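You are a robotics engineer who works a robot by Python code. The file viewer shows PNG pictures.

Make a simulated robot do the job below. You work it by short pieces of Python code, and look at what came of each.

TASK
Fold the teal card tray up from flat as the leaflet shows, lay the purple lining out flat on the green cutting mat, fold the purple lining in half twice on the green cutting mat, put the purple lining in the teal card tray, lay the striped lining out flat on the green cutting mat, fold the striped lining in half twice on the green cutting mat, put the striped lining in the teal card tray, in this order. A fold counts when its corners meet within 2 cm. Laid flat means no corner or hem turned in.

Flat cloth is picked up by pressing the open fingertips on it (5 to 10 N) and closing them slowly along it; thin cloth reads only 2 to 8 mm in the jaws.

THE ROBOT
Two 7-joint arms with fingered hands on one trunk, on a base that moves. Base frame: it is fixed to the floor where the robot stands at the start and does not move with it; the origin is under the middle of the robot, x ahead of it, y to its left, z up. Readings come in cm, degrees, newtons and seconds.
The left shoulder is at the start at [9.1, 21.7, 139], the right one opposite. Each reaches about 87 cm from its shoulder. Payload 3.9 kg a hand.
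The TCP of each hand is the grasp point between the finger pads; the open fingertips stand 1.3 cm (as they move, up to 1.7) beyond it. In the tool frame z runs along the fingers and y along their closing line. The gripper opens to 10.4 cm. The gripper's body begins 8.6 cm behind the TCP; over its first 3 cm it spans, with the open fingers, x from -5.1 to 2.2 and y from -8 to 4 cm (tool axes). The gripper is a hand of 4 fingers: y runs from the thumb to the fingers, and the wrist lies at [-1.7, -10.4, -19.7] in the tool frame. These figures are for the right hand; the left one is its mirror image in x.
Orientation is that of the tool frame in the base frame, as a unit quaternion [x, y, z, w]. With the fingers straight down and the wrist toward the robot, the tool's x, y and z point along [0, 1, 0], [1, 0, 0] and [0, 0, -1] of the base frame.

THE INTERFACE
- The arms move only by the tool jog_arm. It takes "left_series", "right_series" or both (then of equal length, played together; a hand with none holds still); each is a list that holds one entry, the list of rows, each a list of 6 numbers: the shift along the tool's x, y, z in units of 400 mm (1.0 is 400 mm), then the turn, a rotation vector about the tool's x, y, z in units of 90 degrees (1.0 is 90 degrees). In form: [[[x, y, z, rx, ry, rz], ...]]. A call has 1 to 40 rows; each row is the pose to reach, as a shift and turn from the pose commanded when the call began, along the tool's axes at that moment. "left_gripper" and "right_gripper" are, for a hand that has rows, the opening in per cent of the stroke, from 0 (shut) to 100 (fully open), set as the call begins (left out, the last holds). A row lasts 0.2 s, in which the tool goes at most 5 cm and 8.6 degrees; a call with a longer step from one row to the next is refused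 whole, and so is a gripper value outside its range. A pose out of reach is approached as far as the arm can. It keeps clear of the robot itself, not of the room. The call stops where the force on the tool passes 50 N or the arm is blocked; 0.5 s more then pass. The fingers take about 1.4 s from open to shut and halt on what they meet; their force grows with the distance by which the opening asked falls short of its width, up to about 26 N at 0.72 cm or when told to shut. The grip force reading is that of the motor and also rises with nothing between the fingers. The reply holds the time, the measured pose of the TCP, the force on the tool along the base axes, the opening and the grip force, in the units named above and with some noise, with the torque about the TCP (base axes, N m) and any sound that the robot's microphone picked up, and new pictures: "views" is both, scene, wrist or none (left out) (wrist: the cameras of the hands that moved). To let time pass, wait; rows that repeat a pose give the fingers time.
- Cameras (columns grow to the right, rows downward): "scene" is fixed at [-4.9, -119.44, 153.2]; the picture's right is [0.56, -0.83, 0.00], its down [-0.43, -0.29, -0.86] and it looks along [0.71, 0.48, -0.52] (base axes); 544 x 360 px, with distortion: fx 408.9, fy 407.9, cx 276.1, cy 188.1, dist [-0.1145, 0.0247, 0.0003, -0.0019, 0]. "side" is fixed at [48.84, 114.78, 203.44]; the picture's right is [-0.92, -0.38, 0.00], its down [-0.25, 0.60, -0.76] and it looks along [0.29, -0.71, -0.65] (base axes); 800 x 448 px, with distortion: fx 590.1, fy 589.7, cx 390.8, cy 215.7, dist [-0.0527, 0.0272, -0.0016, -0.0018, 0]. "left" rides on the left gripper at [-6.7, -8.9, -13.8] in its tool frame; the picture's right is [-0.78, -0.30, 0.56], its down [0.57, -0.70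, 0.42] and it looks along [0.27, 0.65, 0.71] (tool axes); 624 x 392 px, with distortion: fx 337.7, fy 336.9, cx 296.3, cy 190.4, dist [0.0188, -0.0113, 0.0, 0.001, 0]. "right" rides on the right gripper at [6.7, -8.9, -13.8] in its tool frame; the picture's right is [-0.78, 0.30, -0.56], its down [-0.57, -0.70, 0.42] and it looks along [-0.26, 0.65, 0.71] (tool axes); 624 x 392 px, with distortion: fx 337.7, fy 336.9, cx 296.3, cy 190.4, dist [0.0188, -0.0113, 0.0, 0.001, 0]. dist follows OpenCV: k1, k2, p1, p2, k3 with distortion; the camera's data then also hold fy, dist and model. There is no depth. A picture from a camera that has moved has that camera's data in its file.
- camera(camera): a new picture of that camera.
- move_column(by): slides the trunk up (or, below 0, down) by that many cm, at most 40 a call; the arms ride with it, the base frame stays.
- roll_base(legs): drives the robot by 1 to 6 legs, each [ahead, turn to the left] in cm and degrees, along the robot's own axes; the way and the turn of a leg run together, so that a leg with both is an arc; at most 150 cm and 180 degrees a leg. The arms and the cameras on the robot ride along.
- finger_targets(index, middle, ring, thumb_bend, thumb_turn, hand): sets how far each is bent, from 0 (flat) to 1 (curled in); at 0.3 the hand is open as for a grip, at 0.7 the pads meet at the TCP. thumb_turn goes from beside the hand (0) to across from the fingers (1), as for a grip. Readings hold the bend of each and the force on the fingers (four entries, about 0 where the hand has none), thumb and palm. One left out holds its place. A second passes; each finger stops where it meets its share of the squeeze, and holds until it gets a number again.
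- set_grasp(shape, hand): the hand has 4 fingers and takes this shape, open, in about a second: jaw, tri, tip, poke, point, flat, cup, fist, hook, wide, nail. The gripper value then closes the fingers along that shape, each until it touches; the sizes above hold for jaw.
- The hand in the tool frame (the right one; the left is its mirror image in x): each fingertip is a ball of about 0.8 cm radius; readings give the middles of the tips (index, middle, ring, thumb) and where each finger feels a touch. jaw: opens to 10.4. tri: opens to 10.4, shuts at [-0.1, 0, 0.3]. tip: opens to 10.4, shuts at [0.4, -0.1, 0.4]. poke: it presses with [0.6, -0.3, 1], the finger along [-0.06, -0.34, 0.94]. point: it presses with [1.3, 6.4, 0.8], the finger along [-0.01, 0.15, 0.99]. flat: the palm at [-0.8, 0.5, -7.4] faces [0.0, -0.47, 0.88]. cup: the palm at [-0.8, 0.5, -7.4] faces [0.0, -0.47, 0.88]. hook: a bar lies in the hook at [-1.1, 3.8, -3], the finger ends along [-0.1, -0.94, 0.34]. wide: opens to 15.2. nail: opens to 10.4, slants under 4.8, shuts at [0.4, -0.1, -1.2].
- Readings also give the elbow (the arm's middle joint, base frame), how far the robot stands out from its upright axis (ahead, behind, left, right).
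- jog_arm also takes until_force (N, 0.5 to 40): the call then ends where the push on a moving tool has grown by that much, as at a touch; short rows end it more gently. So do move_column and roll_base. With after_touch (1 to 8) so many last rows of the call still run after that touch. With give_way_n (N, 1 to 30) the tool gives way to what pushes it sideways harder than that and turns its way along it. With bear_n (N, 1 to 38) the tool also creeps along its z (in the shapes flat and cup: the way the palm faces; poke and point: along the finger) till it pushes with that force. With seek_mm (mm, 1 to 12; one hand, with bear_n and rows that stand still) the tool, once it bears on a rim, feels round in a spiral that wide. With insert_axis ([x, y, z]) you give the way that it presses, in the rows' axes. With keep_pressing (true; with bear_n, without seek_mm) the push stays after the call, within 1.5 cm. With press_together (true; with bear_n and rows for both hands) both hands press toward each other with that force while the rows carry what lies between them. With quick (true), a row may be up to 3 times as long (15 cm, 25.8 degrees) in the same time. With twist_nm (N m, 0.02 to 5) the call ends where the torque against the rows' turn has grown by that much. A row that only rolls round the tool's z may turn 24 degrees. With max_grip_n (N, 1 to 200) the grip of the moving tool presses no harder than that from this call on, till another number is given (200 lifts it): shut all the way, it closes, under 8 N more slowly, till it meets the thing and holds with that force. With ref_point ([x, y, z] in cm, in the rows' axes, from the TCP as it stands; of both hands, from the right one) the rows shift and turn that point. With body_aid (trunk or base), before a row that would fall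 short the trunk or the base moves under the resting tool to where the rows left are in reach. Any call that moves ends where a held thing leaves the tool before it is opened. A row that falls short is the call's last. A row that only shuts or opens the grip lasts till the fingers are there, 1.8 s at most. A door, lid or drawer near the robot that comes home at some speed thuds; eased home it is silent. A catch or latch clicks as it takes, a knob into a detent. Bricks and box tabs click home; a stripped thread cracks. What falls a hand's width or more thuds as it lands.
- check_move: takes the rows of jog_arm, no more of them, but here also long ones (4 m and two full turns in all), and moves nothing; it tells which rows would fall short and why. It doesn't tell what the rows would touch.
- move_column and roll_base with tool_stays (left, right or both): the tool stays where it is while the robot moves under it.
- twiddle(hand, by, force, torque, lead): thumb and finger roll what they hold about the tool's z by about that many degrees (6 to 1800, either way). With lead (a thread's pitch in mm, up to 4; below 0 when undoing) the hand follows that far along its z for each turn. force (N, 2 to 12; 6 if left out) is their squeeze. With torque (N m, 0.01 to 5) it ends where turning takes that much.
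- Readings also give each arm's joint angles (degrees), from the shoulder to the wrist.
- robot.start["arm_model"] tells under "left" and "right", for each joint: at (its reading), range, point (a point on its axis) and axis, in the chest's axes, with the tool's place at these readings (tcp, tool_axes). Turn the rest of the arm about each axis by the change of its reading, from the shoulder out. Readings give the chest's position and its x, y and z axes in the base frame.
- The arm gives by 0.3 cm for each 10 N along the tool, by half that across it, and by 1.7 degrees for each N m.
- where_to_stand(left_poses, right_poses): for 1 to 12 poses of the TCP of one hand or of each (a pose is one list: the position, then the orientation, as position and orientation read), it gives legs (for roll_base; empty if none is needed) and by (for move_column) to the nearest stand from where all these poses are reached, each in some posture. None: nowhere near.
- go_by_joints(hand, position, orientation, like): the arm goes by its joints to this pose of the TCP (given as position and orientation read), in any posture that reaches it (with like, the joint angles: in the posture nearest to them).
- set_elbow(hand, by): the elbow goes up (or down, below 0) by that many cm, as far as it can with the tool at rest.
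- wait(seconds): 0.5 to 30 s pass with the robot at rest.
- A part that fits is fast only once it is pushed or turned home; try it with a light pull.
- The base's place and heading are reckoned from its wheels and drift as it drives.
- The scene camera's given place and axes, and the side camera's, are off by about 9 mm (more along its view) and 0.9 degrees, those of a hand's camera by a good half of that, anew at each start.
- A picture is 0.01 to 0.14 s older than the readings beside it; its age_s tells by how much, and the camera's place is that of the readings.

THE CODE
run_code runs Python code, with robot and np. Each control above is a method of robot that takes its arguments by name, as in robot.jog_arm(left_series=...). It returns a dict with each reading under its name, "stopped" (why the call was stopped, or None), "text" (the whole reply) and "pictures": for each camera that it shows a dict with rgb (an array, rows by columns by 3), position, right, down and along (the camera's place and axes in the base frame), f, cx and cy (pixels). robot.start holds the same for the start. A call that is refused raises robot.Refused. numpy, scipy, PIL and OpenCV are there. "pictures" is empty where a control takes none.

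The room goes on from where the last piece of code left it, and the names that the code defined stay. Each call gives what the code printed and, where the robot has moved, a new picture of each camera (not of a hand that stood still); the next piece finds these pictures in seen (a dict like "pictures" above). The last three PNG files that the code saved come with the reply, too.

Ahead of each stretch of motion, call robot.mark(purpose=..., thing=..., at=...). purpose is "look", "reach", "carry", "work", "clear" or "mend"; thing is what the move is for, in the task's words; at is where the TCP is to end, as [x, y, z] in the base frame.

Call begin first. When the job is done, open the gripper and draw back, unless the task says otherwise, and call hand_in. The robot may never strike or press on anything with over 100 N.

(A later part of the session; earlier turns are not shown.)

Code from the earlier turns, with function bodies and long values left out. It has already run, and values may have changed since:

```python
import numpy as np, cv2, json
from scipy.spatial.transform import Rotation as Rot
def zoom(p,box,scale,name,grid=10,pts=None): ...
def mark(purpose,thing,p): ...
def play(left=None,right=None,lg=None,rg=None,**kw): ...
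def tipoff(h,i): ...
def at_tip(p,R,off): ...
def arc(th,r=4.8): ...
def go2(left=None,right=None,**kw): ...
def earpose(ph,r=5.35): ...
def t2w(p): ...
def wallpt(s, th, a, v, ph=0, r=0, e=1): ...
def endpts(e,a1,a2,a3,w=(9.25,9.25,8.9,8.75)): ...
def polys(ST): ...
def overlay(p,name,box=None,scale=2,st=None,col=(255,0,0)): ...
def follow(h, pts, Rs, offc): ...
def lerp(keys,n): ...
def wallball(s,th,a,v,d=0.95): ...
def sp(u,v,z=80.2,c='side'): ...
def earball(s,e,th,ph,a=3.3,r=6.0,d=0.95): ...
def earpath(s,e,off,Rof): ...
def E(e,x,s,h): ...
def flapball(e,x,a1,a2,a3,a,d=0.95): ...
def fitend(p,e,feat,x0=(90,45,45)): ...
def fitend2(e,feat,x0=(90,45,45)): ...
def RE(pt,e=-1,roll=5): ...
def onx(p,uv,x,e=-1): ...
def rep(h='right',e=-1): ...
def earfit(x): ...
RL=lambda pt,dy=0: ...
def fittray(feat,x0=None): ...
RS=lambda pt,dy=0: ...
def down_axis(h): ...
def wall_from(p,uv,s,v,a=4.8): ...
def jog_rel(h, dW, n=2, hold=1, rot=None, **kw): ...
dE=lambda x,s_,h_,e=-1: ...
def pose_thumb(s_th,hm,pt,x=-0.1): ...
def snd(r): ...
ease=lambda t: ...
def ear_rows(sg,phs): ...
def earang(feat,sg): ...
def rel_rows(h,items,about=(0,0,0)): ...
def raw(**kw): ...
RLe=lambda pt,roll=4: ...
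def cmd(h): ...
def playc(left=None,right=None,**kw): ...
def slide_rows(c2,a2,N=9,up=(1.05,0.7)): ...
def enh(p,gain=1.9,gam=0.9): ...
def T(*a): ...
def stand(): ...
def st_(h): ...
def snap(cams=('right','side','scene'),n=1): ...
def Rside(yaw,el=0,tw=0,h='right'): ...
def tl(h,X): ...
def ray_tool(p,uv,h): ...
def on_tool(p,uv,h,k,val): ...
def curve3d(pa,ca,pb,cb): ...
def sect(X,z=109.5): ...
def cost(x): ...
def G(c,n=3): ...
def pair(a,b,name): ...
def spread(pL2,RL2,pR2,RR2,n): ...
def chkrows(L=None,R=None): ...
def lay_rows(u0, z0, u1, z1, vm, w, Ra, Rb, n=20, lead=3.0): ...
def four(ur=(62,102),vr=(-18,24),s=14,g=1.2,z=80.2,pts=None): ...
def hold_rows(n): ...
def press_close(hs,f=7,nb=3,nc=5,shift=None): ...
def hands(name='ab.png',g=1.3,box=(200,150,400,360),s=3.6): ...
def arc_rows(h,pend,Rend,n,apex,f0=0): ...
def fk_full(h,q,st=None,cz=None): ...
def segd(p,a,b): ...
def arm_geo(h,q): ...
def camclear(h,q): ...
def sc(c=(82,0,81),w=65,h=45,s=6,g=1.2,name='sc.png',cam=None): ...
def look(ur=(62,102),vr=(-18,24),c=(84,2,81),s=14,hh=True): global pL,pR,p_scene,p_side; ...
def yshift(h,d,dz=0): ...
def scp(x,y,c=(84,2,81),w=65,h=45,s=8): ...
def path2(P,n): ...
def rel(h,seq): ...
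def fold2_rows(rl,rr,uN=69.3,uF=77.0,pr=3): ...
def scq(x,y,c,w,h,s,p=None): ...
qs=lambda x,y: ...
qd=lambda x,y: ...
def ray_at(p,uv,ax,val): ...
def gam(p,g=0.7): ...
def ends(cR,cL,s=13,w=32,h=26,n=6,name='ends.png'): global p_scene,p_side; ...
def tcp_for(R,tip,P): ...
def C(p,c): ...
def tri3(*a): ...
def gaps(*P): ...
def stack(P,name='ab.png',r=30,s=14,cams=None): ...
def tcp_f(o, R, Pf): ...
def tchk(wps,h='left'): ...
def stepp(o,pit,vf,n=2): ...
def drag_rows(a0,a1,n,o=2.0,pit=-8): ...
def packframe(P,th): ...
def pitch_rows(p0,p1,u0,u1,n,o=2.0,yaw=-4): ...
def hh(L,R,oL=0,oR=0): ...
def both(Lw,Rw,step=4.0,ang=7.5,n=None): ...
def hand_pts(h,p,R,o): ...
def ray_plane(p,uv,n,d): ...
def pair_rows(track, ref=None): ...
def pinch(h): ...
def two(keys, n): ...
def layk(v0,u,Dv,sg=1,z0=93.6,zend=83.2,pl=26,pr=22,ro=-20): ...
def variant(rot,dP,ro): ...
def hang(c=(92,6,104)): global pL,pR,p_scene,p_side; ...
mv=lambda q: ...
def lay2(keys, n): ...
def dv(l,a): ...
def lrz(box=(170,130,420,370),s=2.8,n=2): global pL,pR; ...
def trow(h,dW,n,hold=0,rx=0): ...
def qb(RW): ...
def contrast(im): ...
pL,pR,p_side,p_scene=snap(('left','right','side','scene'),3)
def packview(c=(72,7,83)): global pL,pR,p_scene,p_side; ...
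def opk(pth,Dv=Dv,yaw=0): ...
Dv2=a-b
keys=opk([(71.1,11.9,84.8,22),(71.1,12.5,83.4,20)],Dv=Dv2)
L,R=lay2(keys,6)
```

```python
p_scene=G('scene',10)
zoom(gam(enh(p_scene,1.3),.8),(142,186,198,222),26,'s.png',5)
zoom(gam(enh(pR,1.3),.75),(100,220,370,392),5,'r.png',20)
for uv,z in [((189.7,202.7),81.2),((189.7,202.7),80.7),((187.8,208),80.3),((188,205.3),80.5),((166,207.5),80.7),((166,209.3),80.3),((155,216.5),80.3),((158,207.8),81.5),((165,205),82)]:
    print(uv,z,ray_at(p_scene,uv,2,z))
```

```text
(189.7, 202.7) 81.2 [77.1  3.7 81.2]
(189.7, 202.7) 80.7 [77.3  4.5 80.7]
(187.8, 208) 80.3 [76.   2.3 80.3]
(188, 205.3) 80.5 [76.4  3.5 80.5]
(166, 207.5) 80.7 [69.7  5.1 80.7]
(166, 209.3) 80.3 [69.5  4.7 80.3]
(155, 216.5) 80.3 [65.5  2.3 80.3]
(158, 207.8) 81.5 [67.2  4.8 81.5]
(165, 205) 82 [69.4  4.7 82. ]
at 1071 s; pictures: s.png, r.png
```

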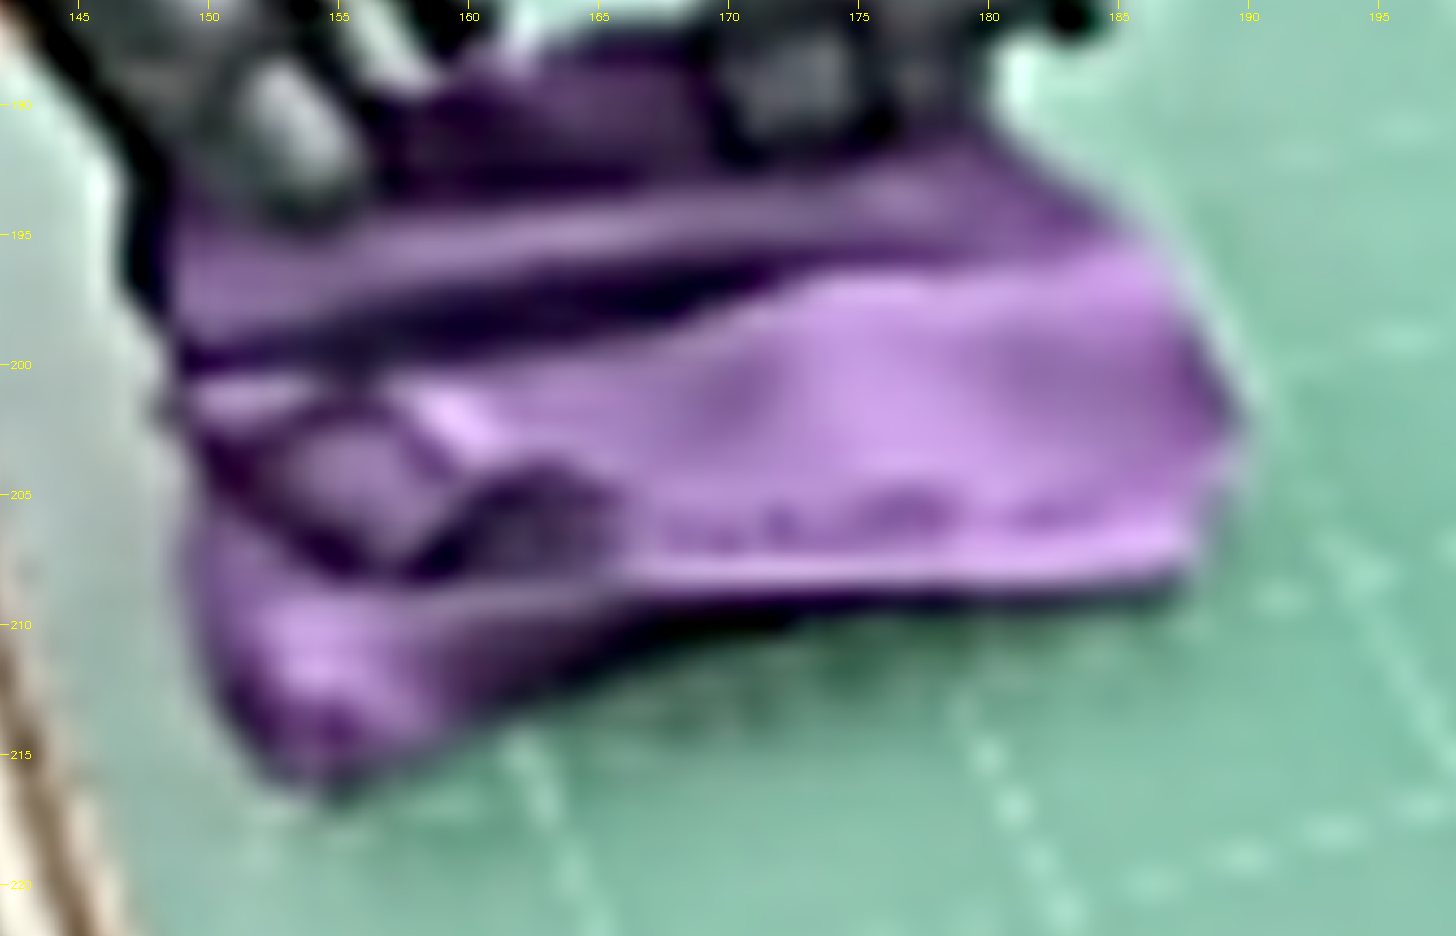

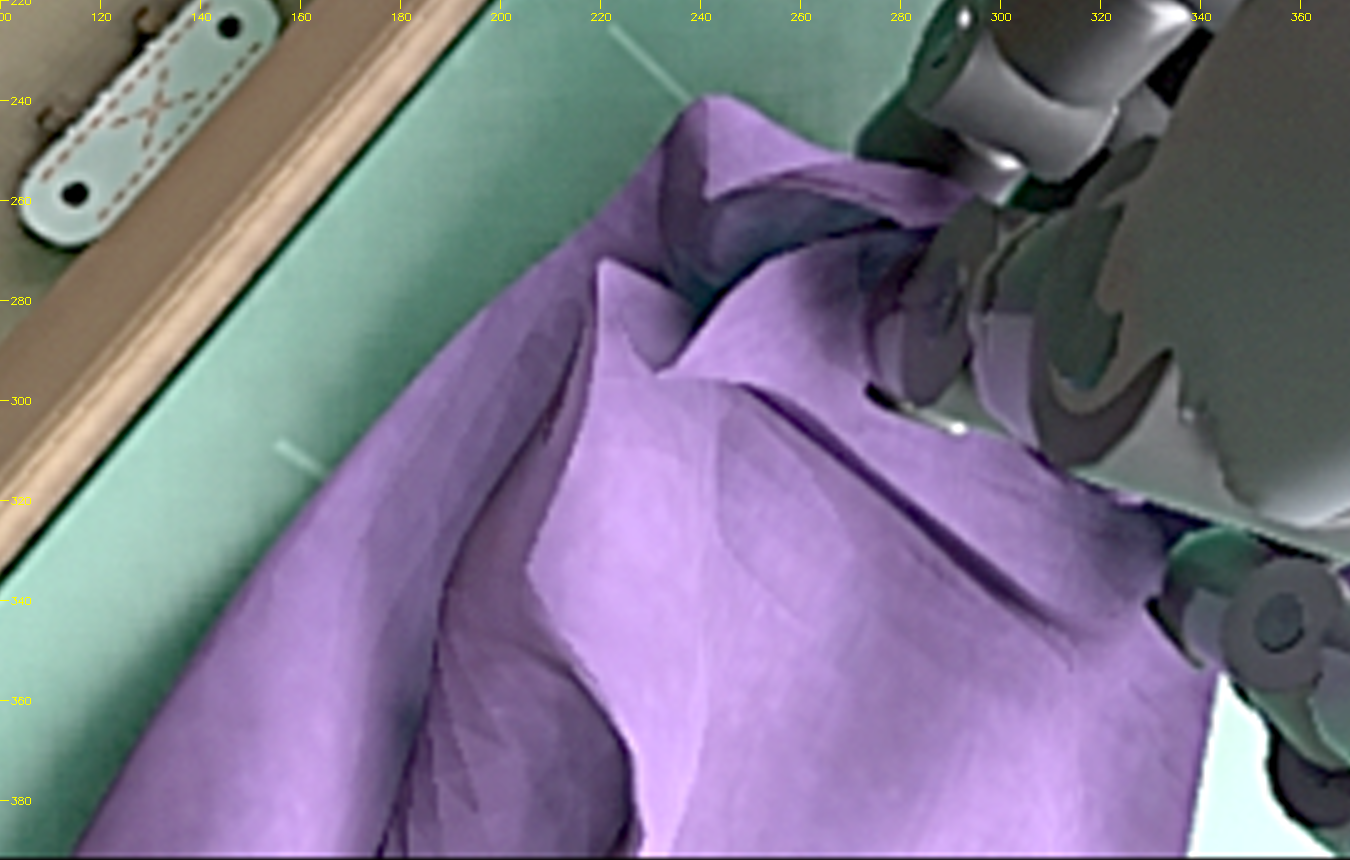

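```python
keys=opk([(71.1,11.2,86.5,26),(71.0,9.8,88.8,33),(70.7,7.3,91.2,38)],Dv=Dv2)
L,R=lay2(keys,10)
assert chkrows(L,R); print(min(hh(L,R)))
mark('mend','purple lining',L[-1][0])
play(L,R)
for h in ('left','right'): st_(h)
packview((71,5,84))
```

```text
(2.3, 1, 16)
  > stops so far: 2, the hardest at 80 N
left 1073.1 None p [74.43  7.34 90.99] F [0.  0.1 0.4] open 0.32 grip 25.7 ff [0.1, 0.0, 0.0, 0.1, 0.0, 0.1] bend [0.66, 0.67, 0.71, 0.69, 1.0]
right 1073.1 None p [66.91  7.15 91.36] F [-0.1  0.2  0.1] open 0.0 grip 12.1 ff [0.1, 0.0, 0.0, 0.1, 0.0, 0.1] bend [0.7, 0.7, 0.72, 0.7, 1.0]
at 1073 s; pictures: scene, right, left, side, a.png, lr.png
```

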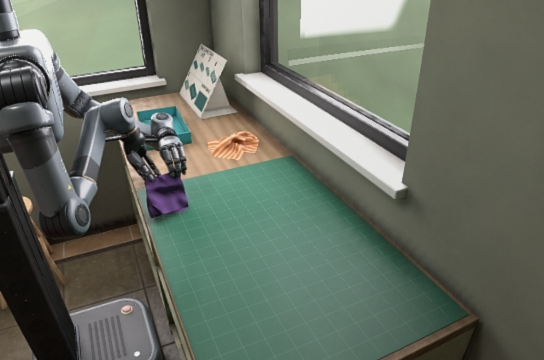

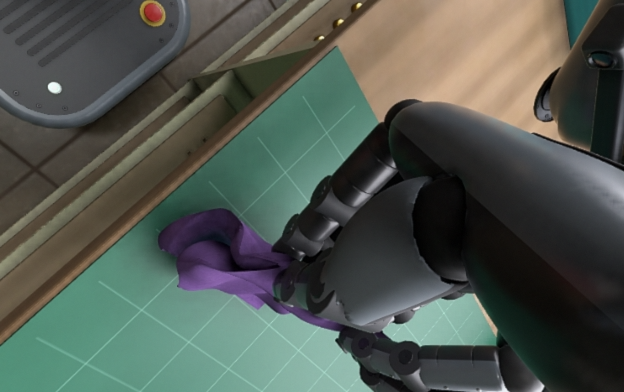

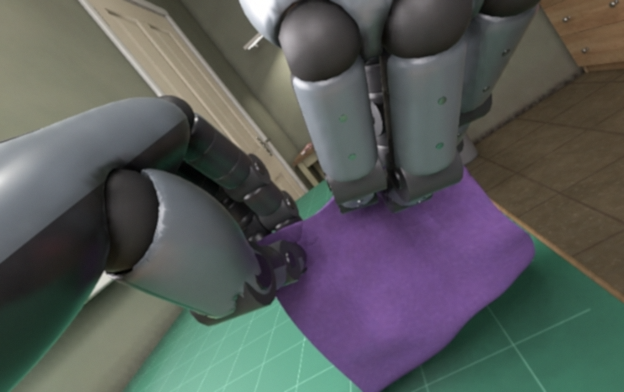

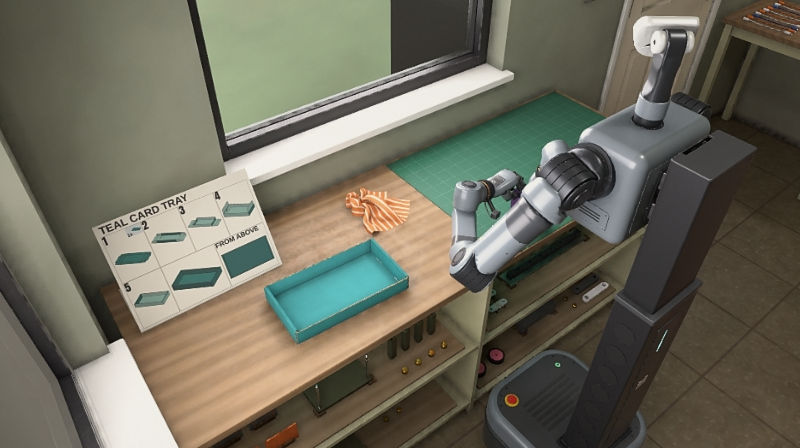

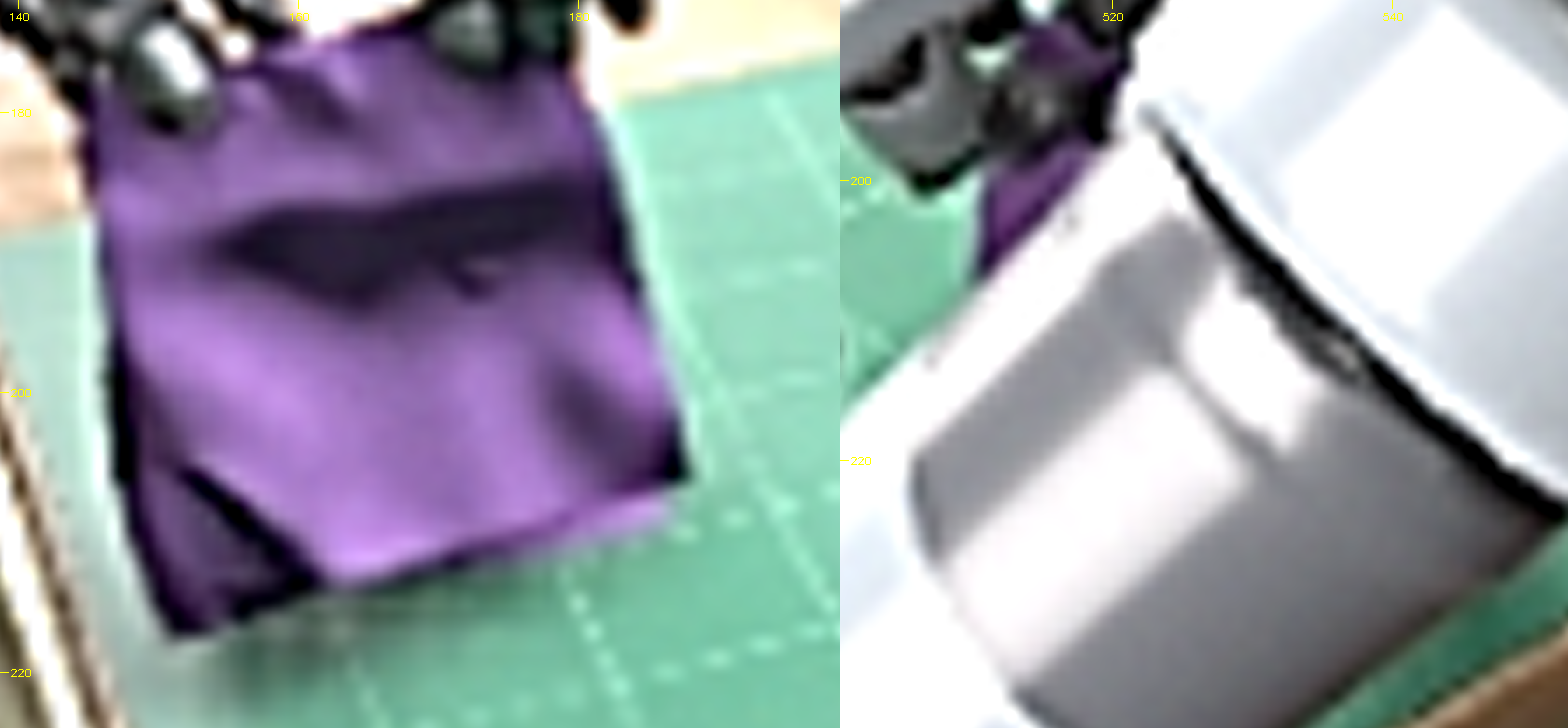

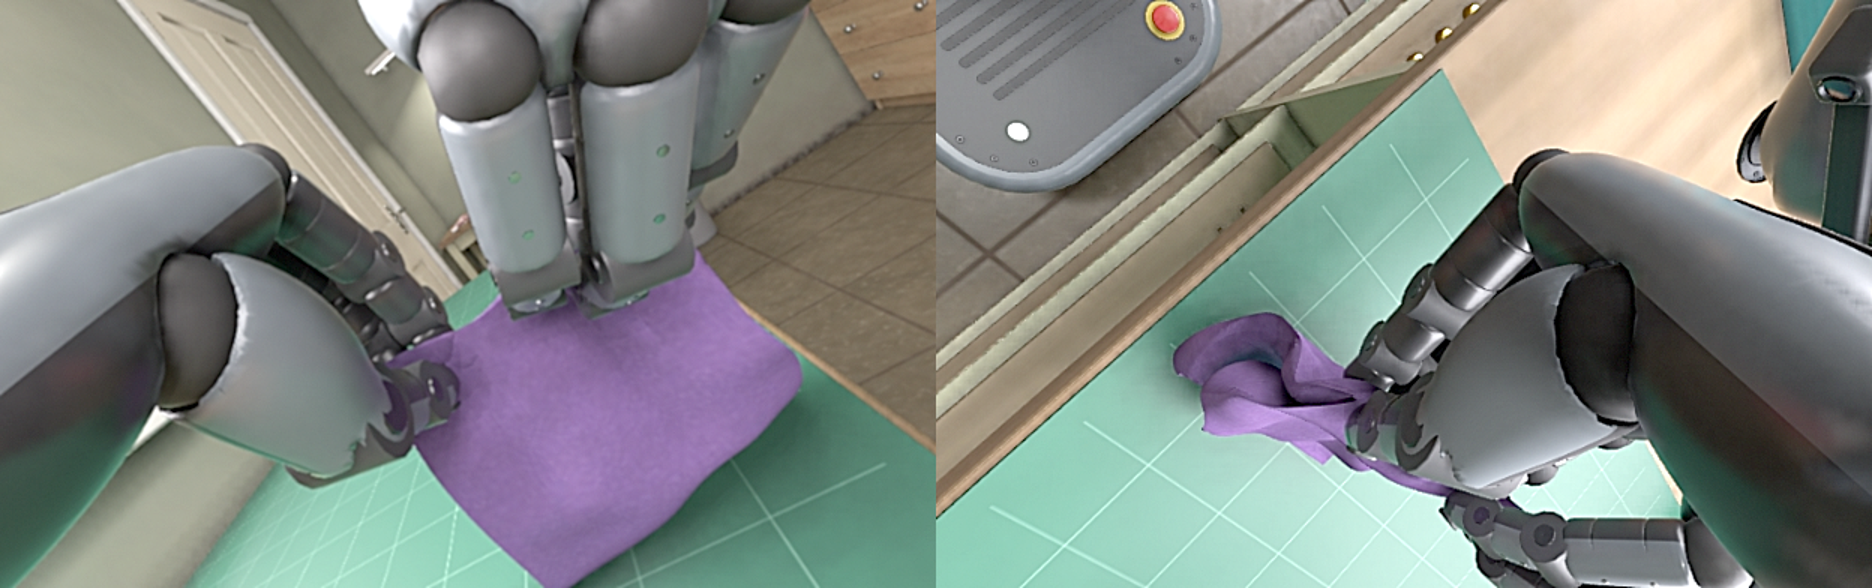

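```python
zoom(gam(enh(pR,1.3),.75),(150,200,350,340),7,'r.png',10)
for uv in [(262,308),(270,308),(266,303)]:
    print(uv,T((p_scene,(188,206)),(pR,uv)),ray_at(pR,uv,2,80.3))
print(ray_at(p_scene,(186.5,208.4),2,80.3), T((p_scene,(162,213.5)),(pR,(180,288))))
```

```text
(262, 308) (array([76.2,  2.6, 80.9]), array([[ 0.1, -0.1],
       [-0.4, -0.3]])) [76.8  2.5 80.3]
(270, 308) (array([76.5,  3. , 80.9]), array([[ 0.7, -0.9],
       [-3.4, -2. ]])) [77.5  3.  80.3]
(266, 303) (array([76.4,  3.1, 80.6]), array([[ 0.2, -0.2],
       [-0.9, -0.5]])) [76.7  3.1 80.3]
[75.6  2.3 80.3] (array([67.9,  0.2, 82.4]), array([[ 1. , -0.9],
       [-4.6, -3. ]]))
at 1073 s; pictures: r.png
```

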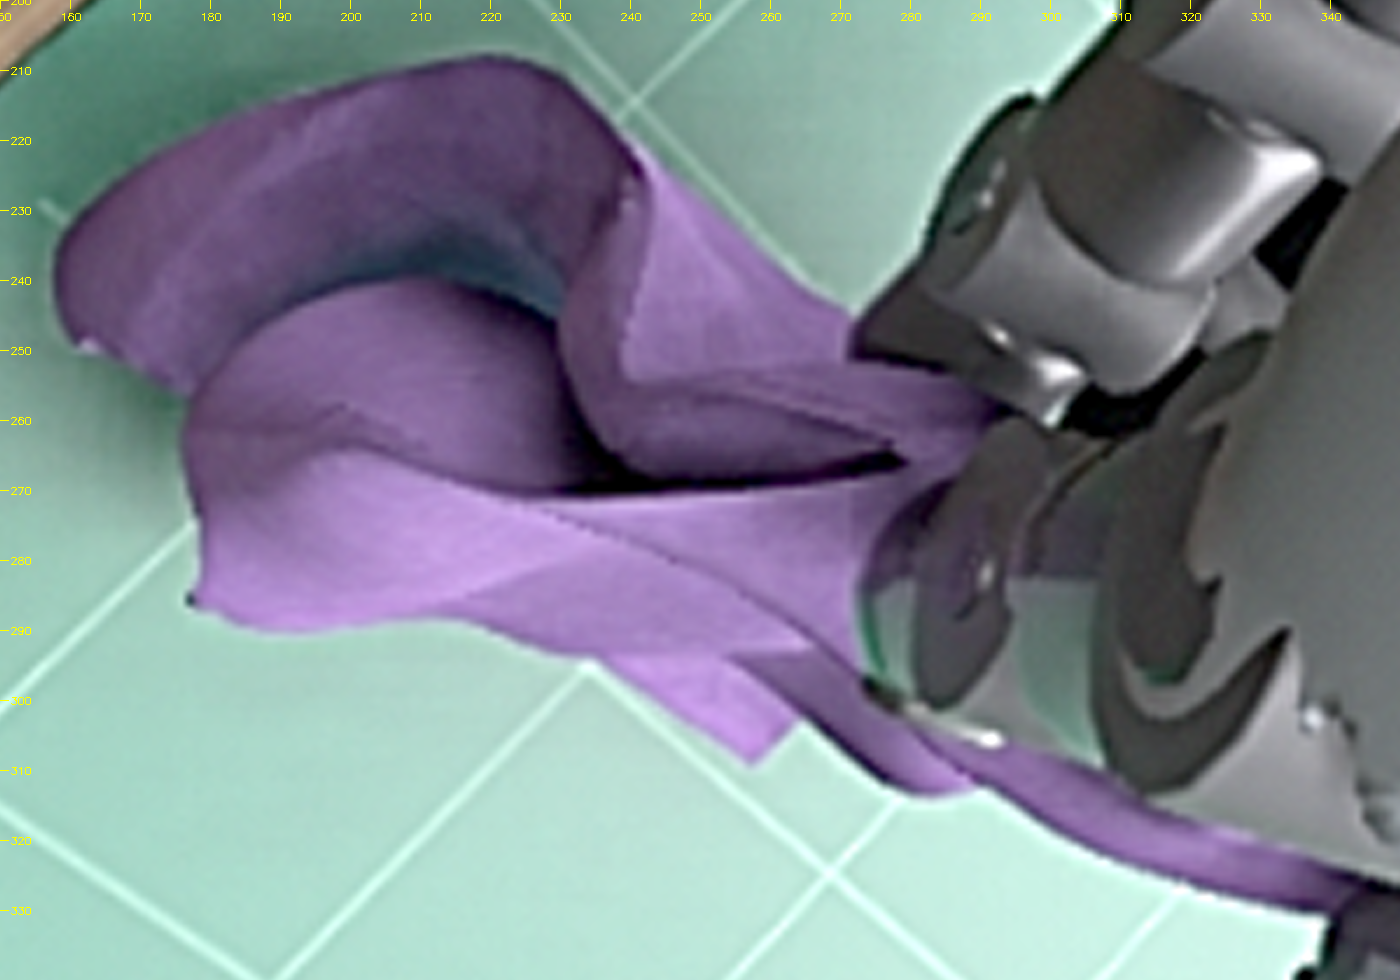

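```python
keys=opk([(70.7,5.9,91.5,40),(70.7,6.9,90.3,40),(70.7,8.7,88.4,36),(70.8,10.0,86.5,30)],Dv=Dv2)
L,R=lay2(keys,12)
assert chkrows(L,R); print(min(hh(L,R)))
mark('work','purple lining',L[-1][0])
play(L,R)
for h in ('left','right'): st_(h)
packview((71,6,83))
```

```text
(2.3, 1, 16)
  > stops so far: 2, the hardest at 80 N
left 1076.1 None p [74.48 10.11 86.17] F [ 0.1 -0.1 -0.5] open 0.32 grip 26.6 ff [0.1, 0.0, 0.1, 0.1, 0.0, 0.0] bend [0.66, 0.67, 0.71, 0.69, 1.0]
right 1076.1 None p [67.17 10.01 86.71] F [-0.1  0.1 -0.7] open 0.0 grip 11.6 ff [0.0, 0.0, 0.0, 0.0, 0.0, 0.0] bend [0.7, 0.7, 0.72, 0.7, 1.0]
at 1076 s; pictures: scene, right, left, side, a.png, lr.png
```

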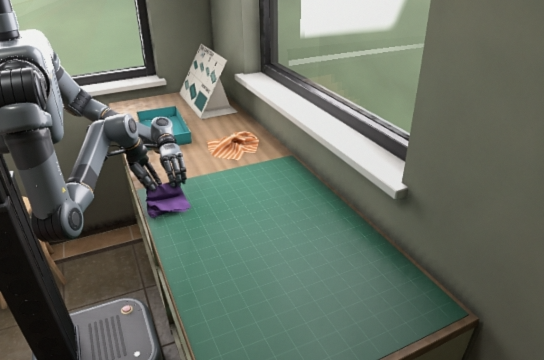

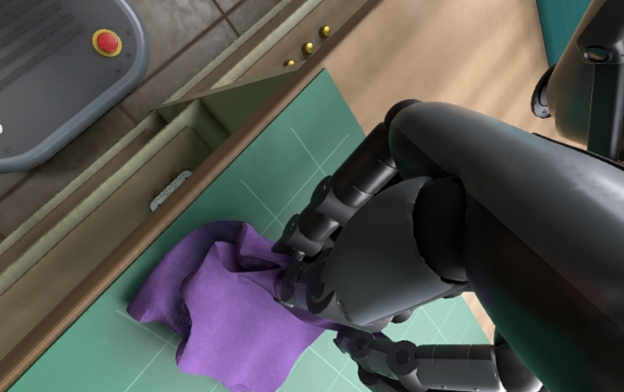

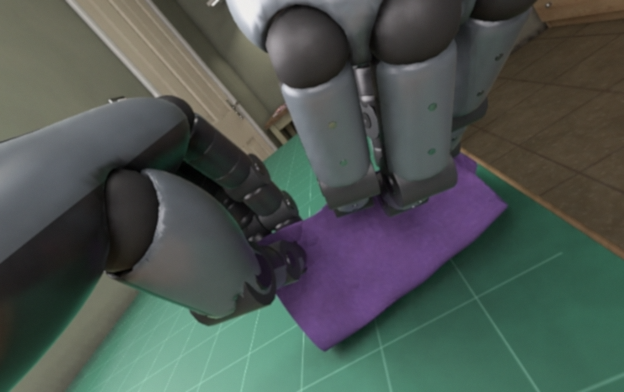

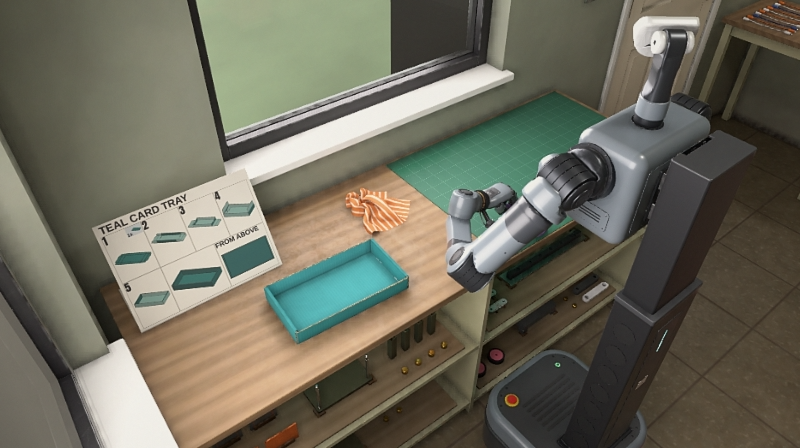

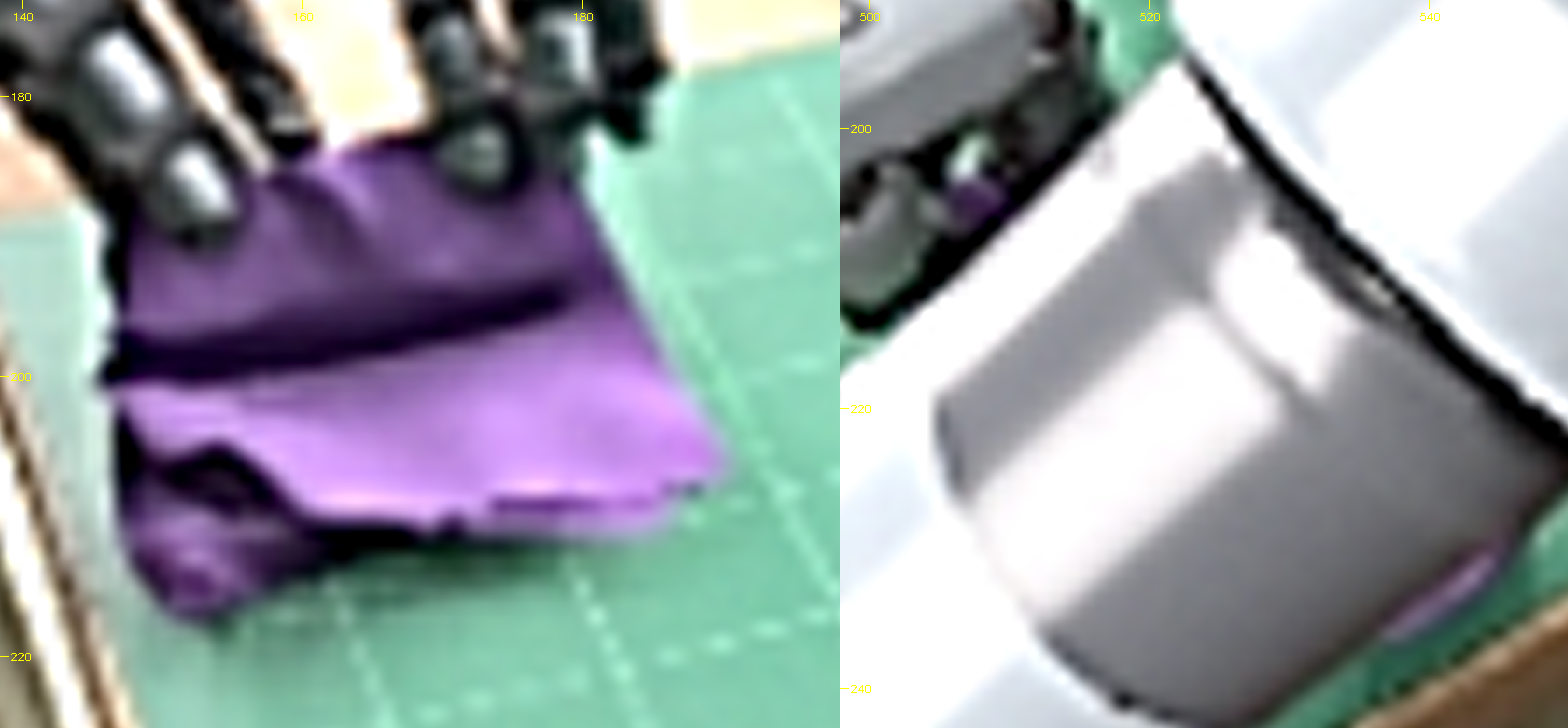

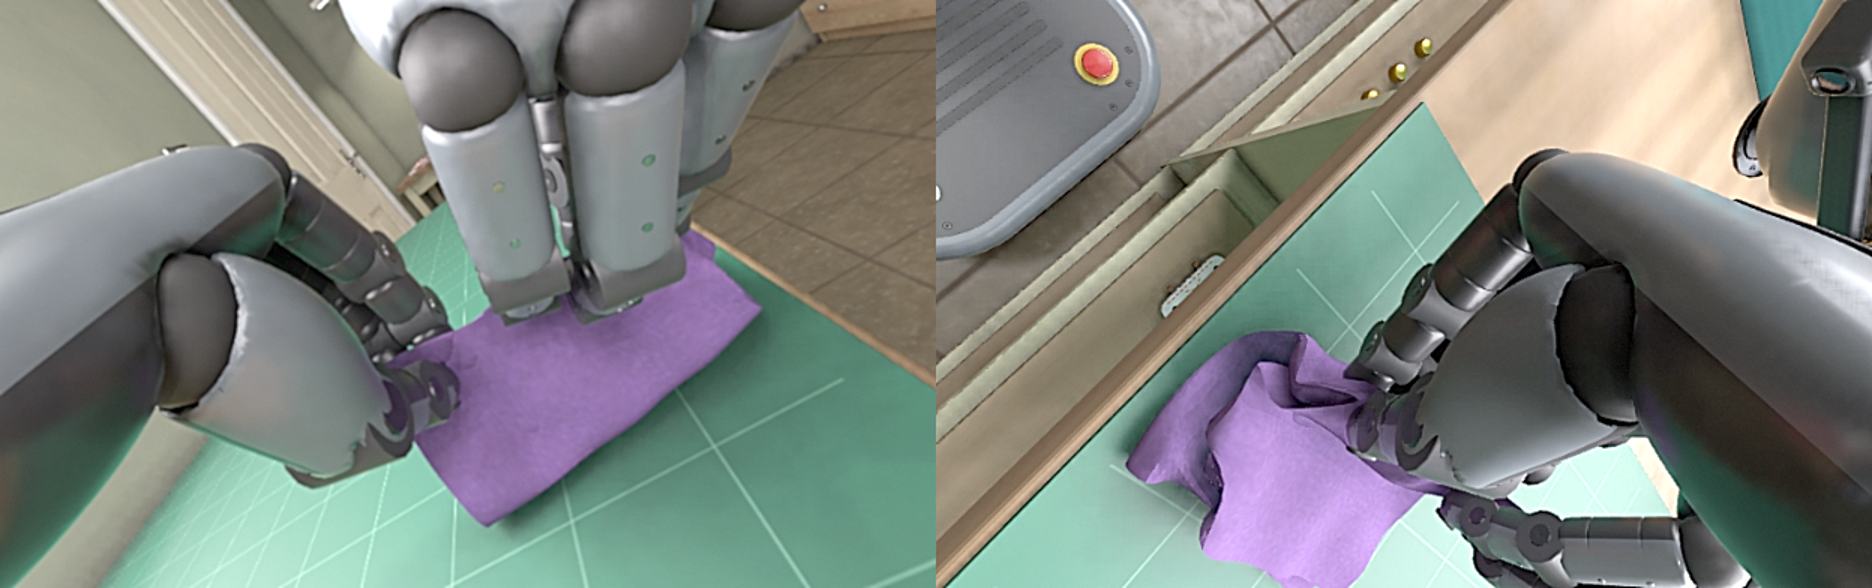

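```python
def rz(v,deg): return Rot.from_euler('z',deg,degrees=True).apply(v)
keys=opk([(70.8,10.7,85.3,27)],Dv=rz(Dv2,-5),yaw=-5)+opk([(70.8,11.4,83.4,22)],Dv=rz(Dv2,-7),yaw=-7)
L,R=lay2(keys,8)
assert chkrows(L,R); print(min(hh(L,R)))
mark('work','purple lining',L[-1][0])
play(L,R)
for h in ('left','right'): st_(h)
packview((71,6,82))
p_scene=G('scene',10)
zoom(gam(enh(p_scene,1.3),.8),(142,186,198,222),26,'s.png',5)
```

```text
(2.2, 1, 16)
  > stops so far: 2, the hardest at 80 N
left 1078.2 None p [74.53 10.93 83.34] F [-0.5  0.7  0.3] open 0.32 grip 26.1 ff [0.0, 0.1, 0.0, 0.0, 0.0, 0.1] bend [0.66, 0.67, 0.71, 0.69, 1.0]
right 1078.2 None p [67.   11.69 83.38] F [-0.6 -0.7  0.6] open 0.0 grip 11.6 ff [0.2, 0.0, 0.0, 0.0, 0.1, 0.0] bend [0.7, 0.7, 0.72, 0.7, 1.0]
at 1078 s; pictures: scene, right, left, side, a.png, lr.png, s.png
```

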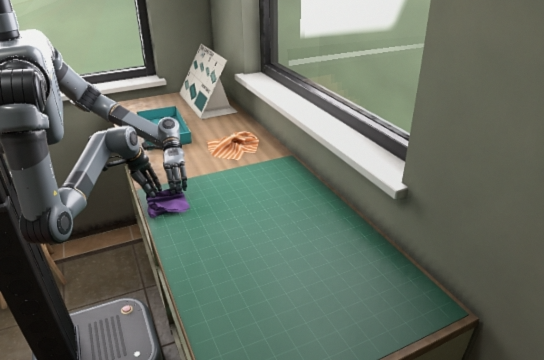

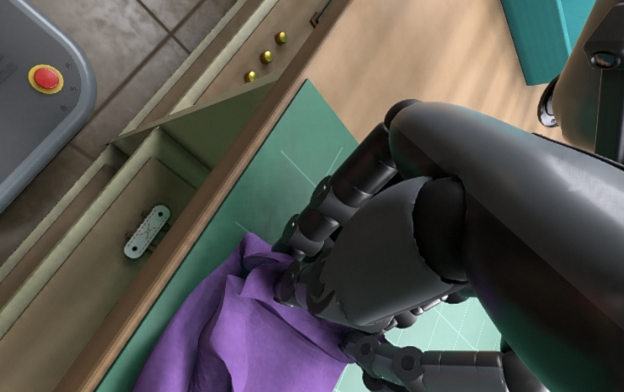

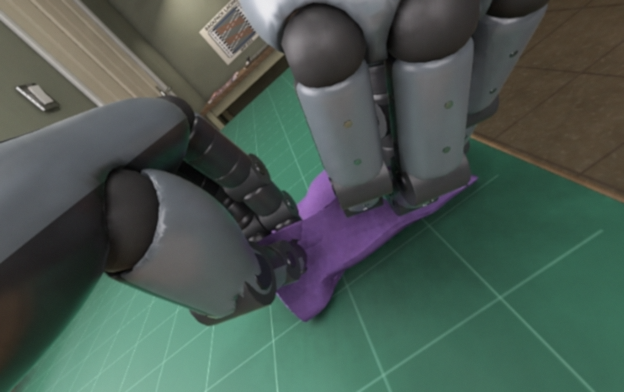

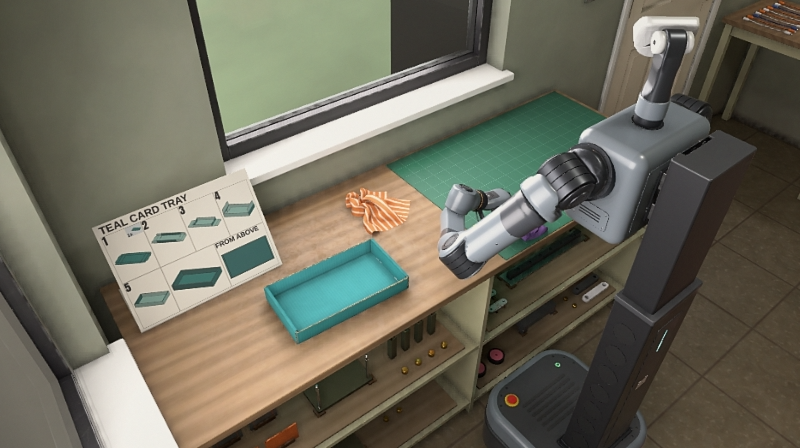

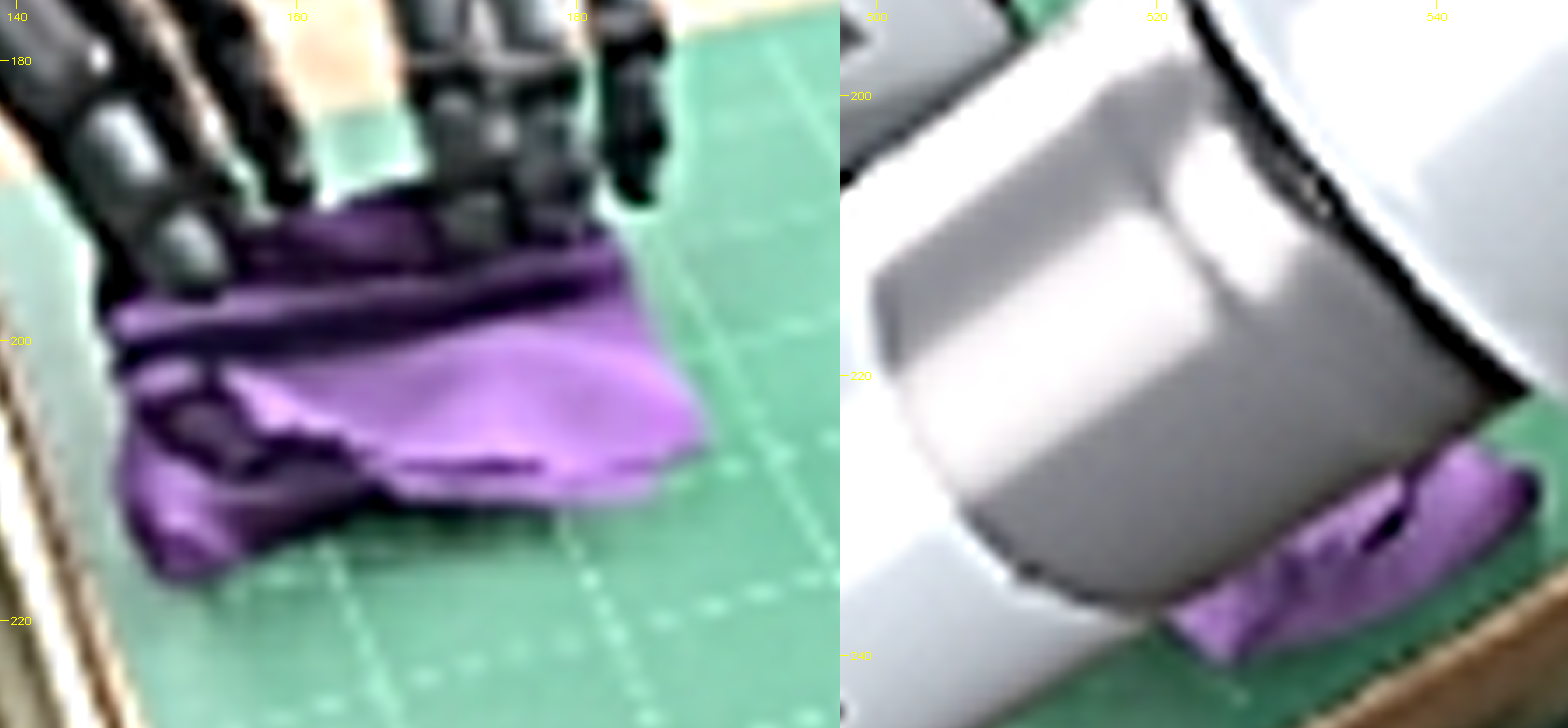

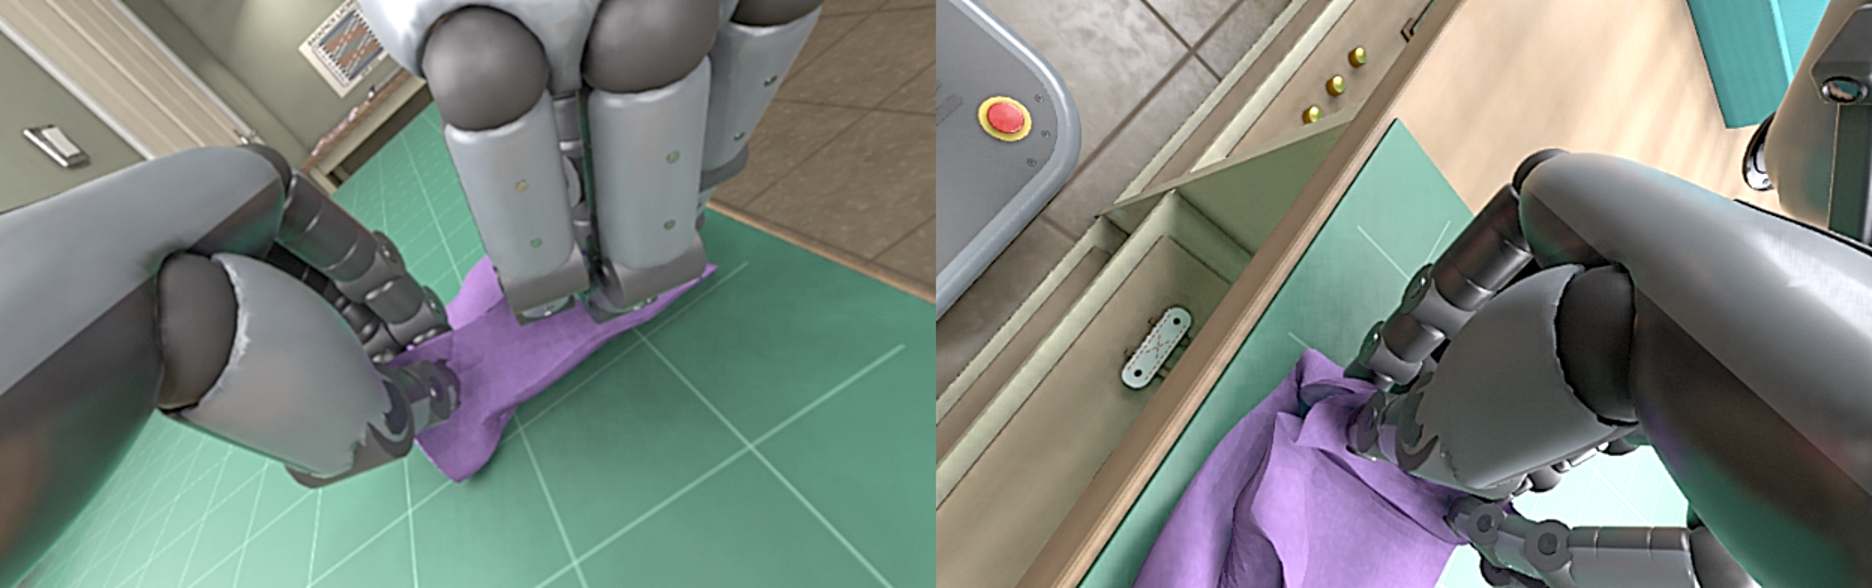

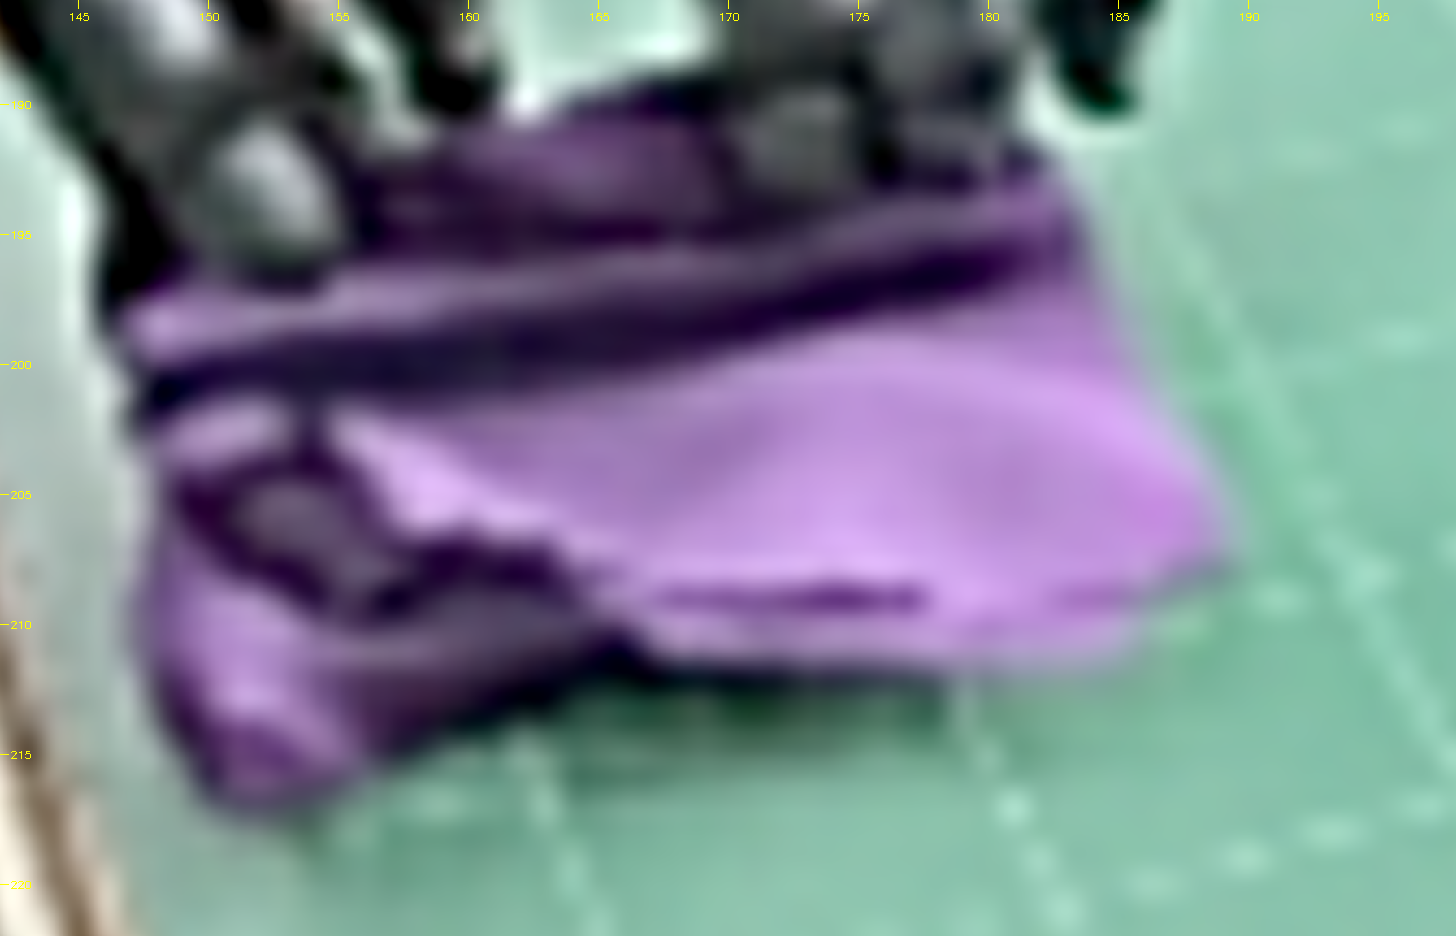

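```python
(a,Ra),(b,Rb)=cmd('left'),cmd('right')
def up_rows(p,R,ds): return [(p+np.array(d),R) for d in ds]
ds=[(0,0.2,0),(0,0.5,0.05),(0,0.7,0.2),(0,0.8,0.7),(0,1.0,1.5),(0,1.3,2.6),(0,1.7,4),(0,2.1,5.5),(0,2.3,6.5)]
L=[(a+np.array(d)+[0.1*k,0,0],Ra) for k,d in enumerate(ds)];R=up_rows(b,Rb,ds)
assert chkrows(L,R); print(min(hh(L,R,30,30)))
mark('clear','purple lining',L[-1][0])
play(L,R,30,30)
for h in ('left','right'): st_(h)
packview((71,6,82))
p_scene=G('scene',10)
zoom(gam(enh(p_scene,1.3),.8),(142,186,198,222),26,'s.png',5)
```

```text
(1.5, 38, 22)
  > stops so far: 2, the hardest at 80 N
left 1080.6 None p [75.4  13.34 89.66] F [0.9 0.8 0. ] open 3.27 grip 0.1 ff [0.0, 0.1, 0.0, 0.0, 0.1, 0.1] bend [0.58, 0.58, 0.58, 0.58, 1.0]
right 1080.6 None p [66.87 13.98 90.08] F [-0.4  0.  -1.1] open 3.12 grip 0.0 ff [0.2, 0.0, 0.1, 0.0, 0.1, 0.0] bend [0.59, 0.58, 0.58, 0.58, 1.0]
at 1081 s; pictures: scene, right, left, side, a.png, lr.png, s.png
```

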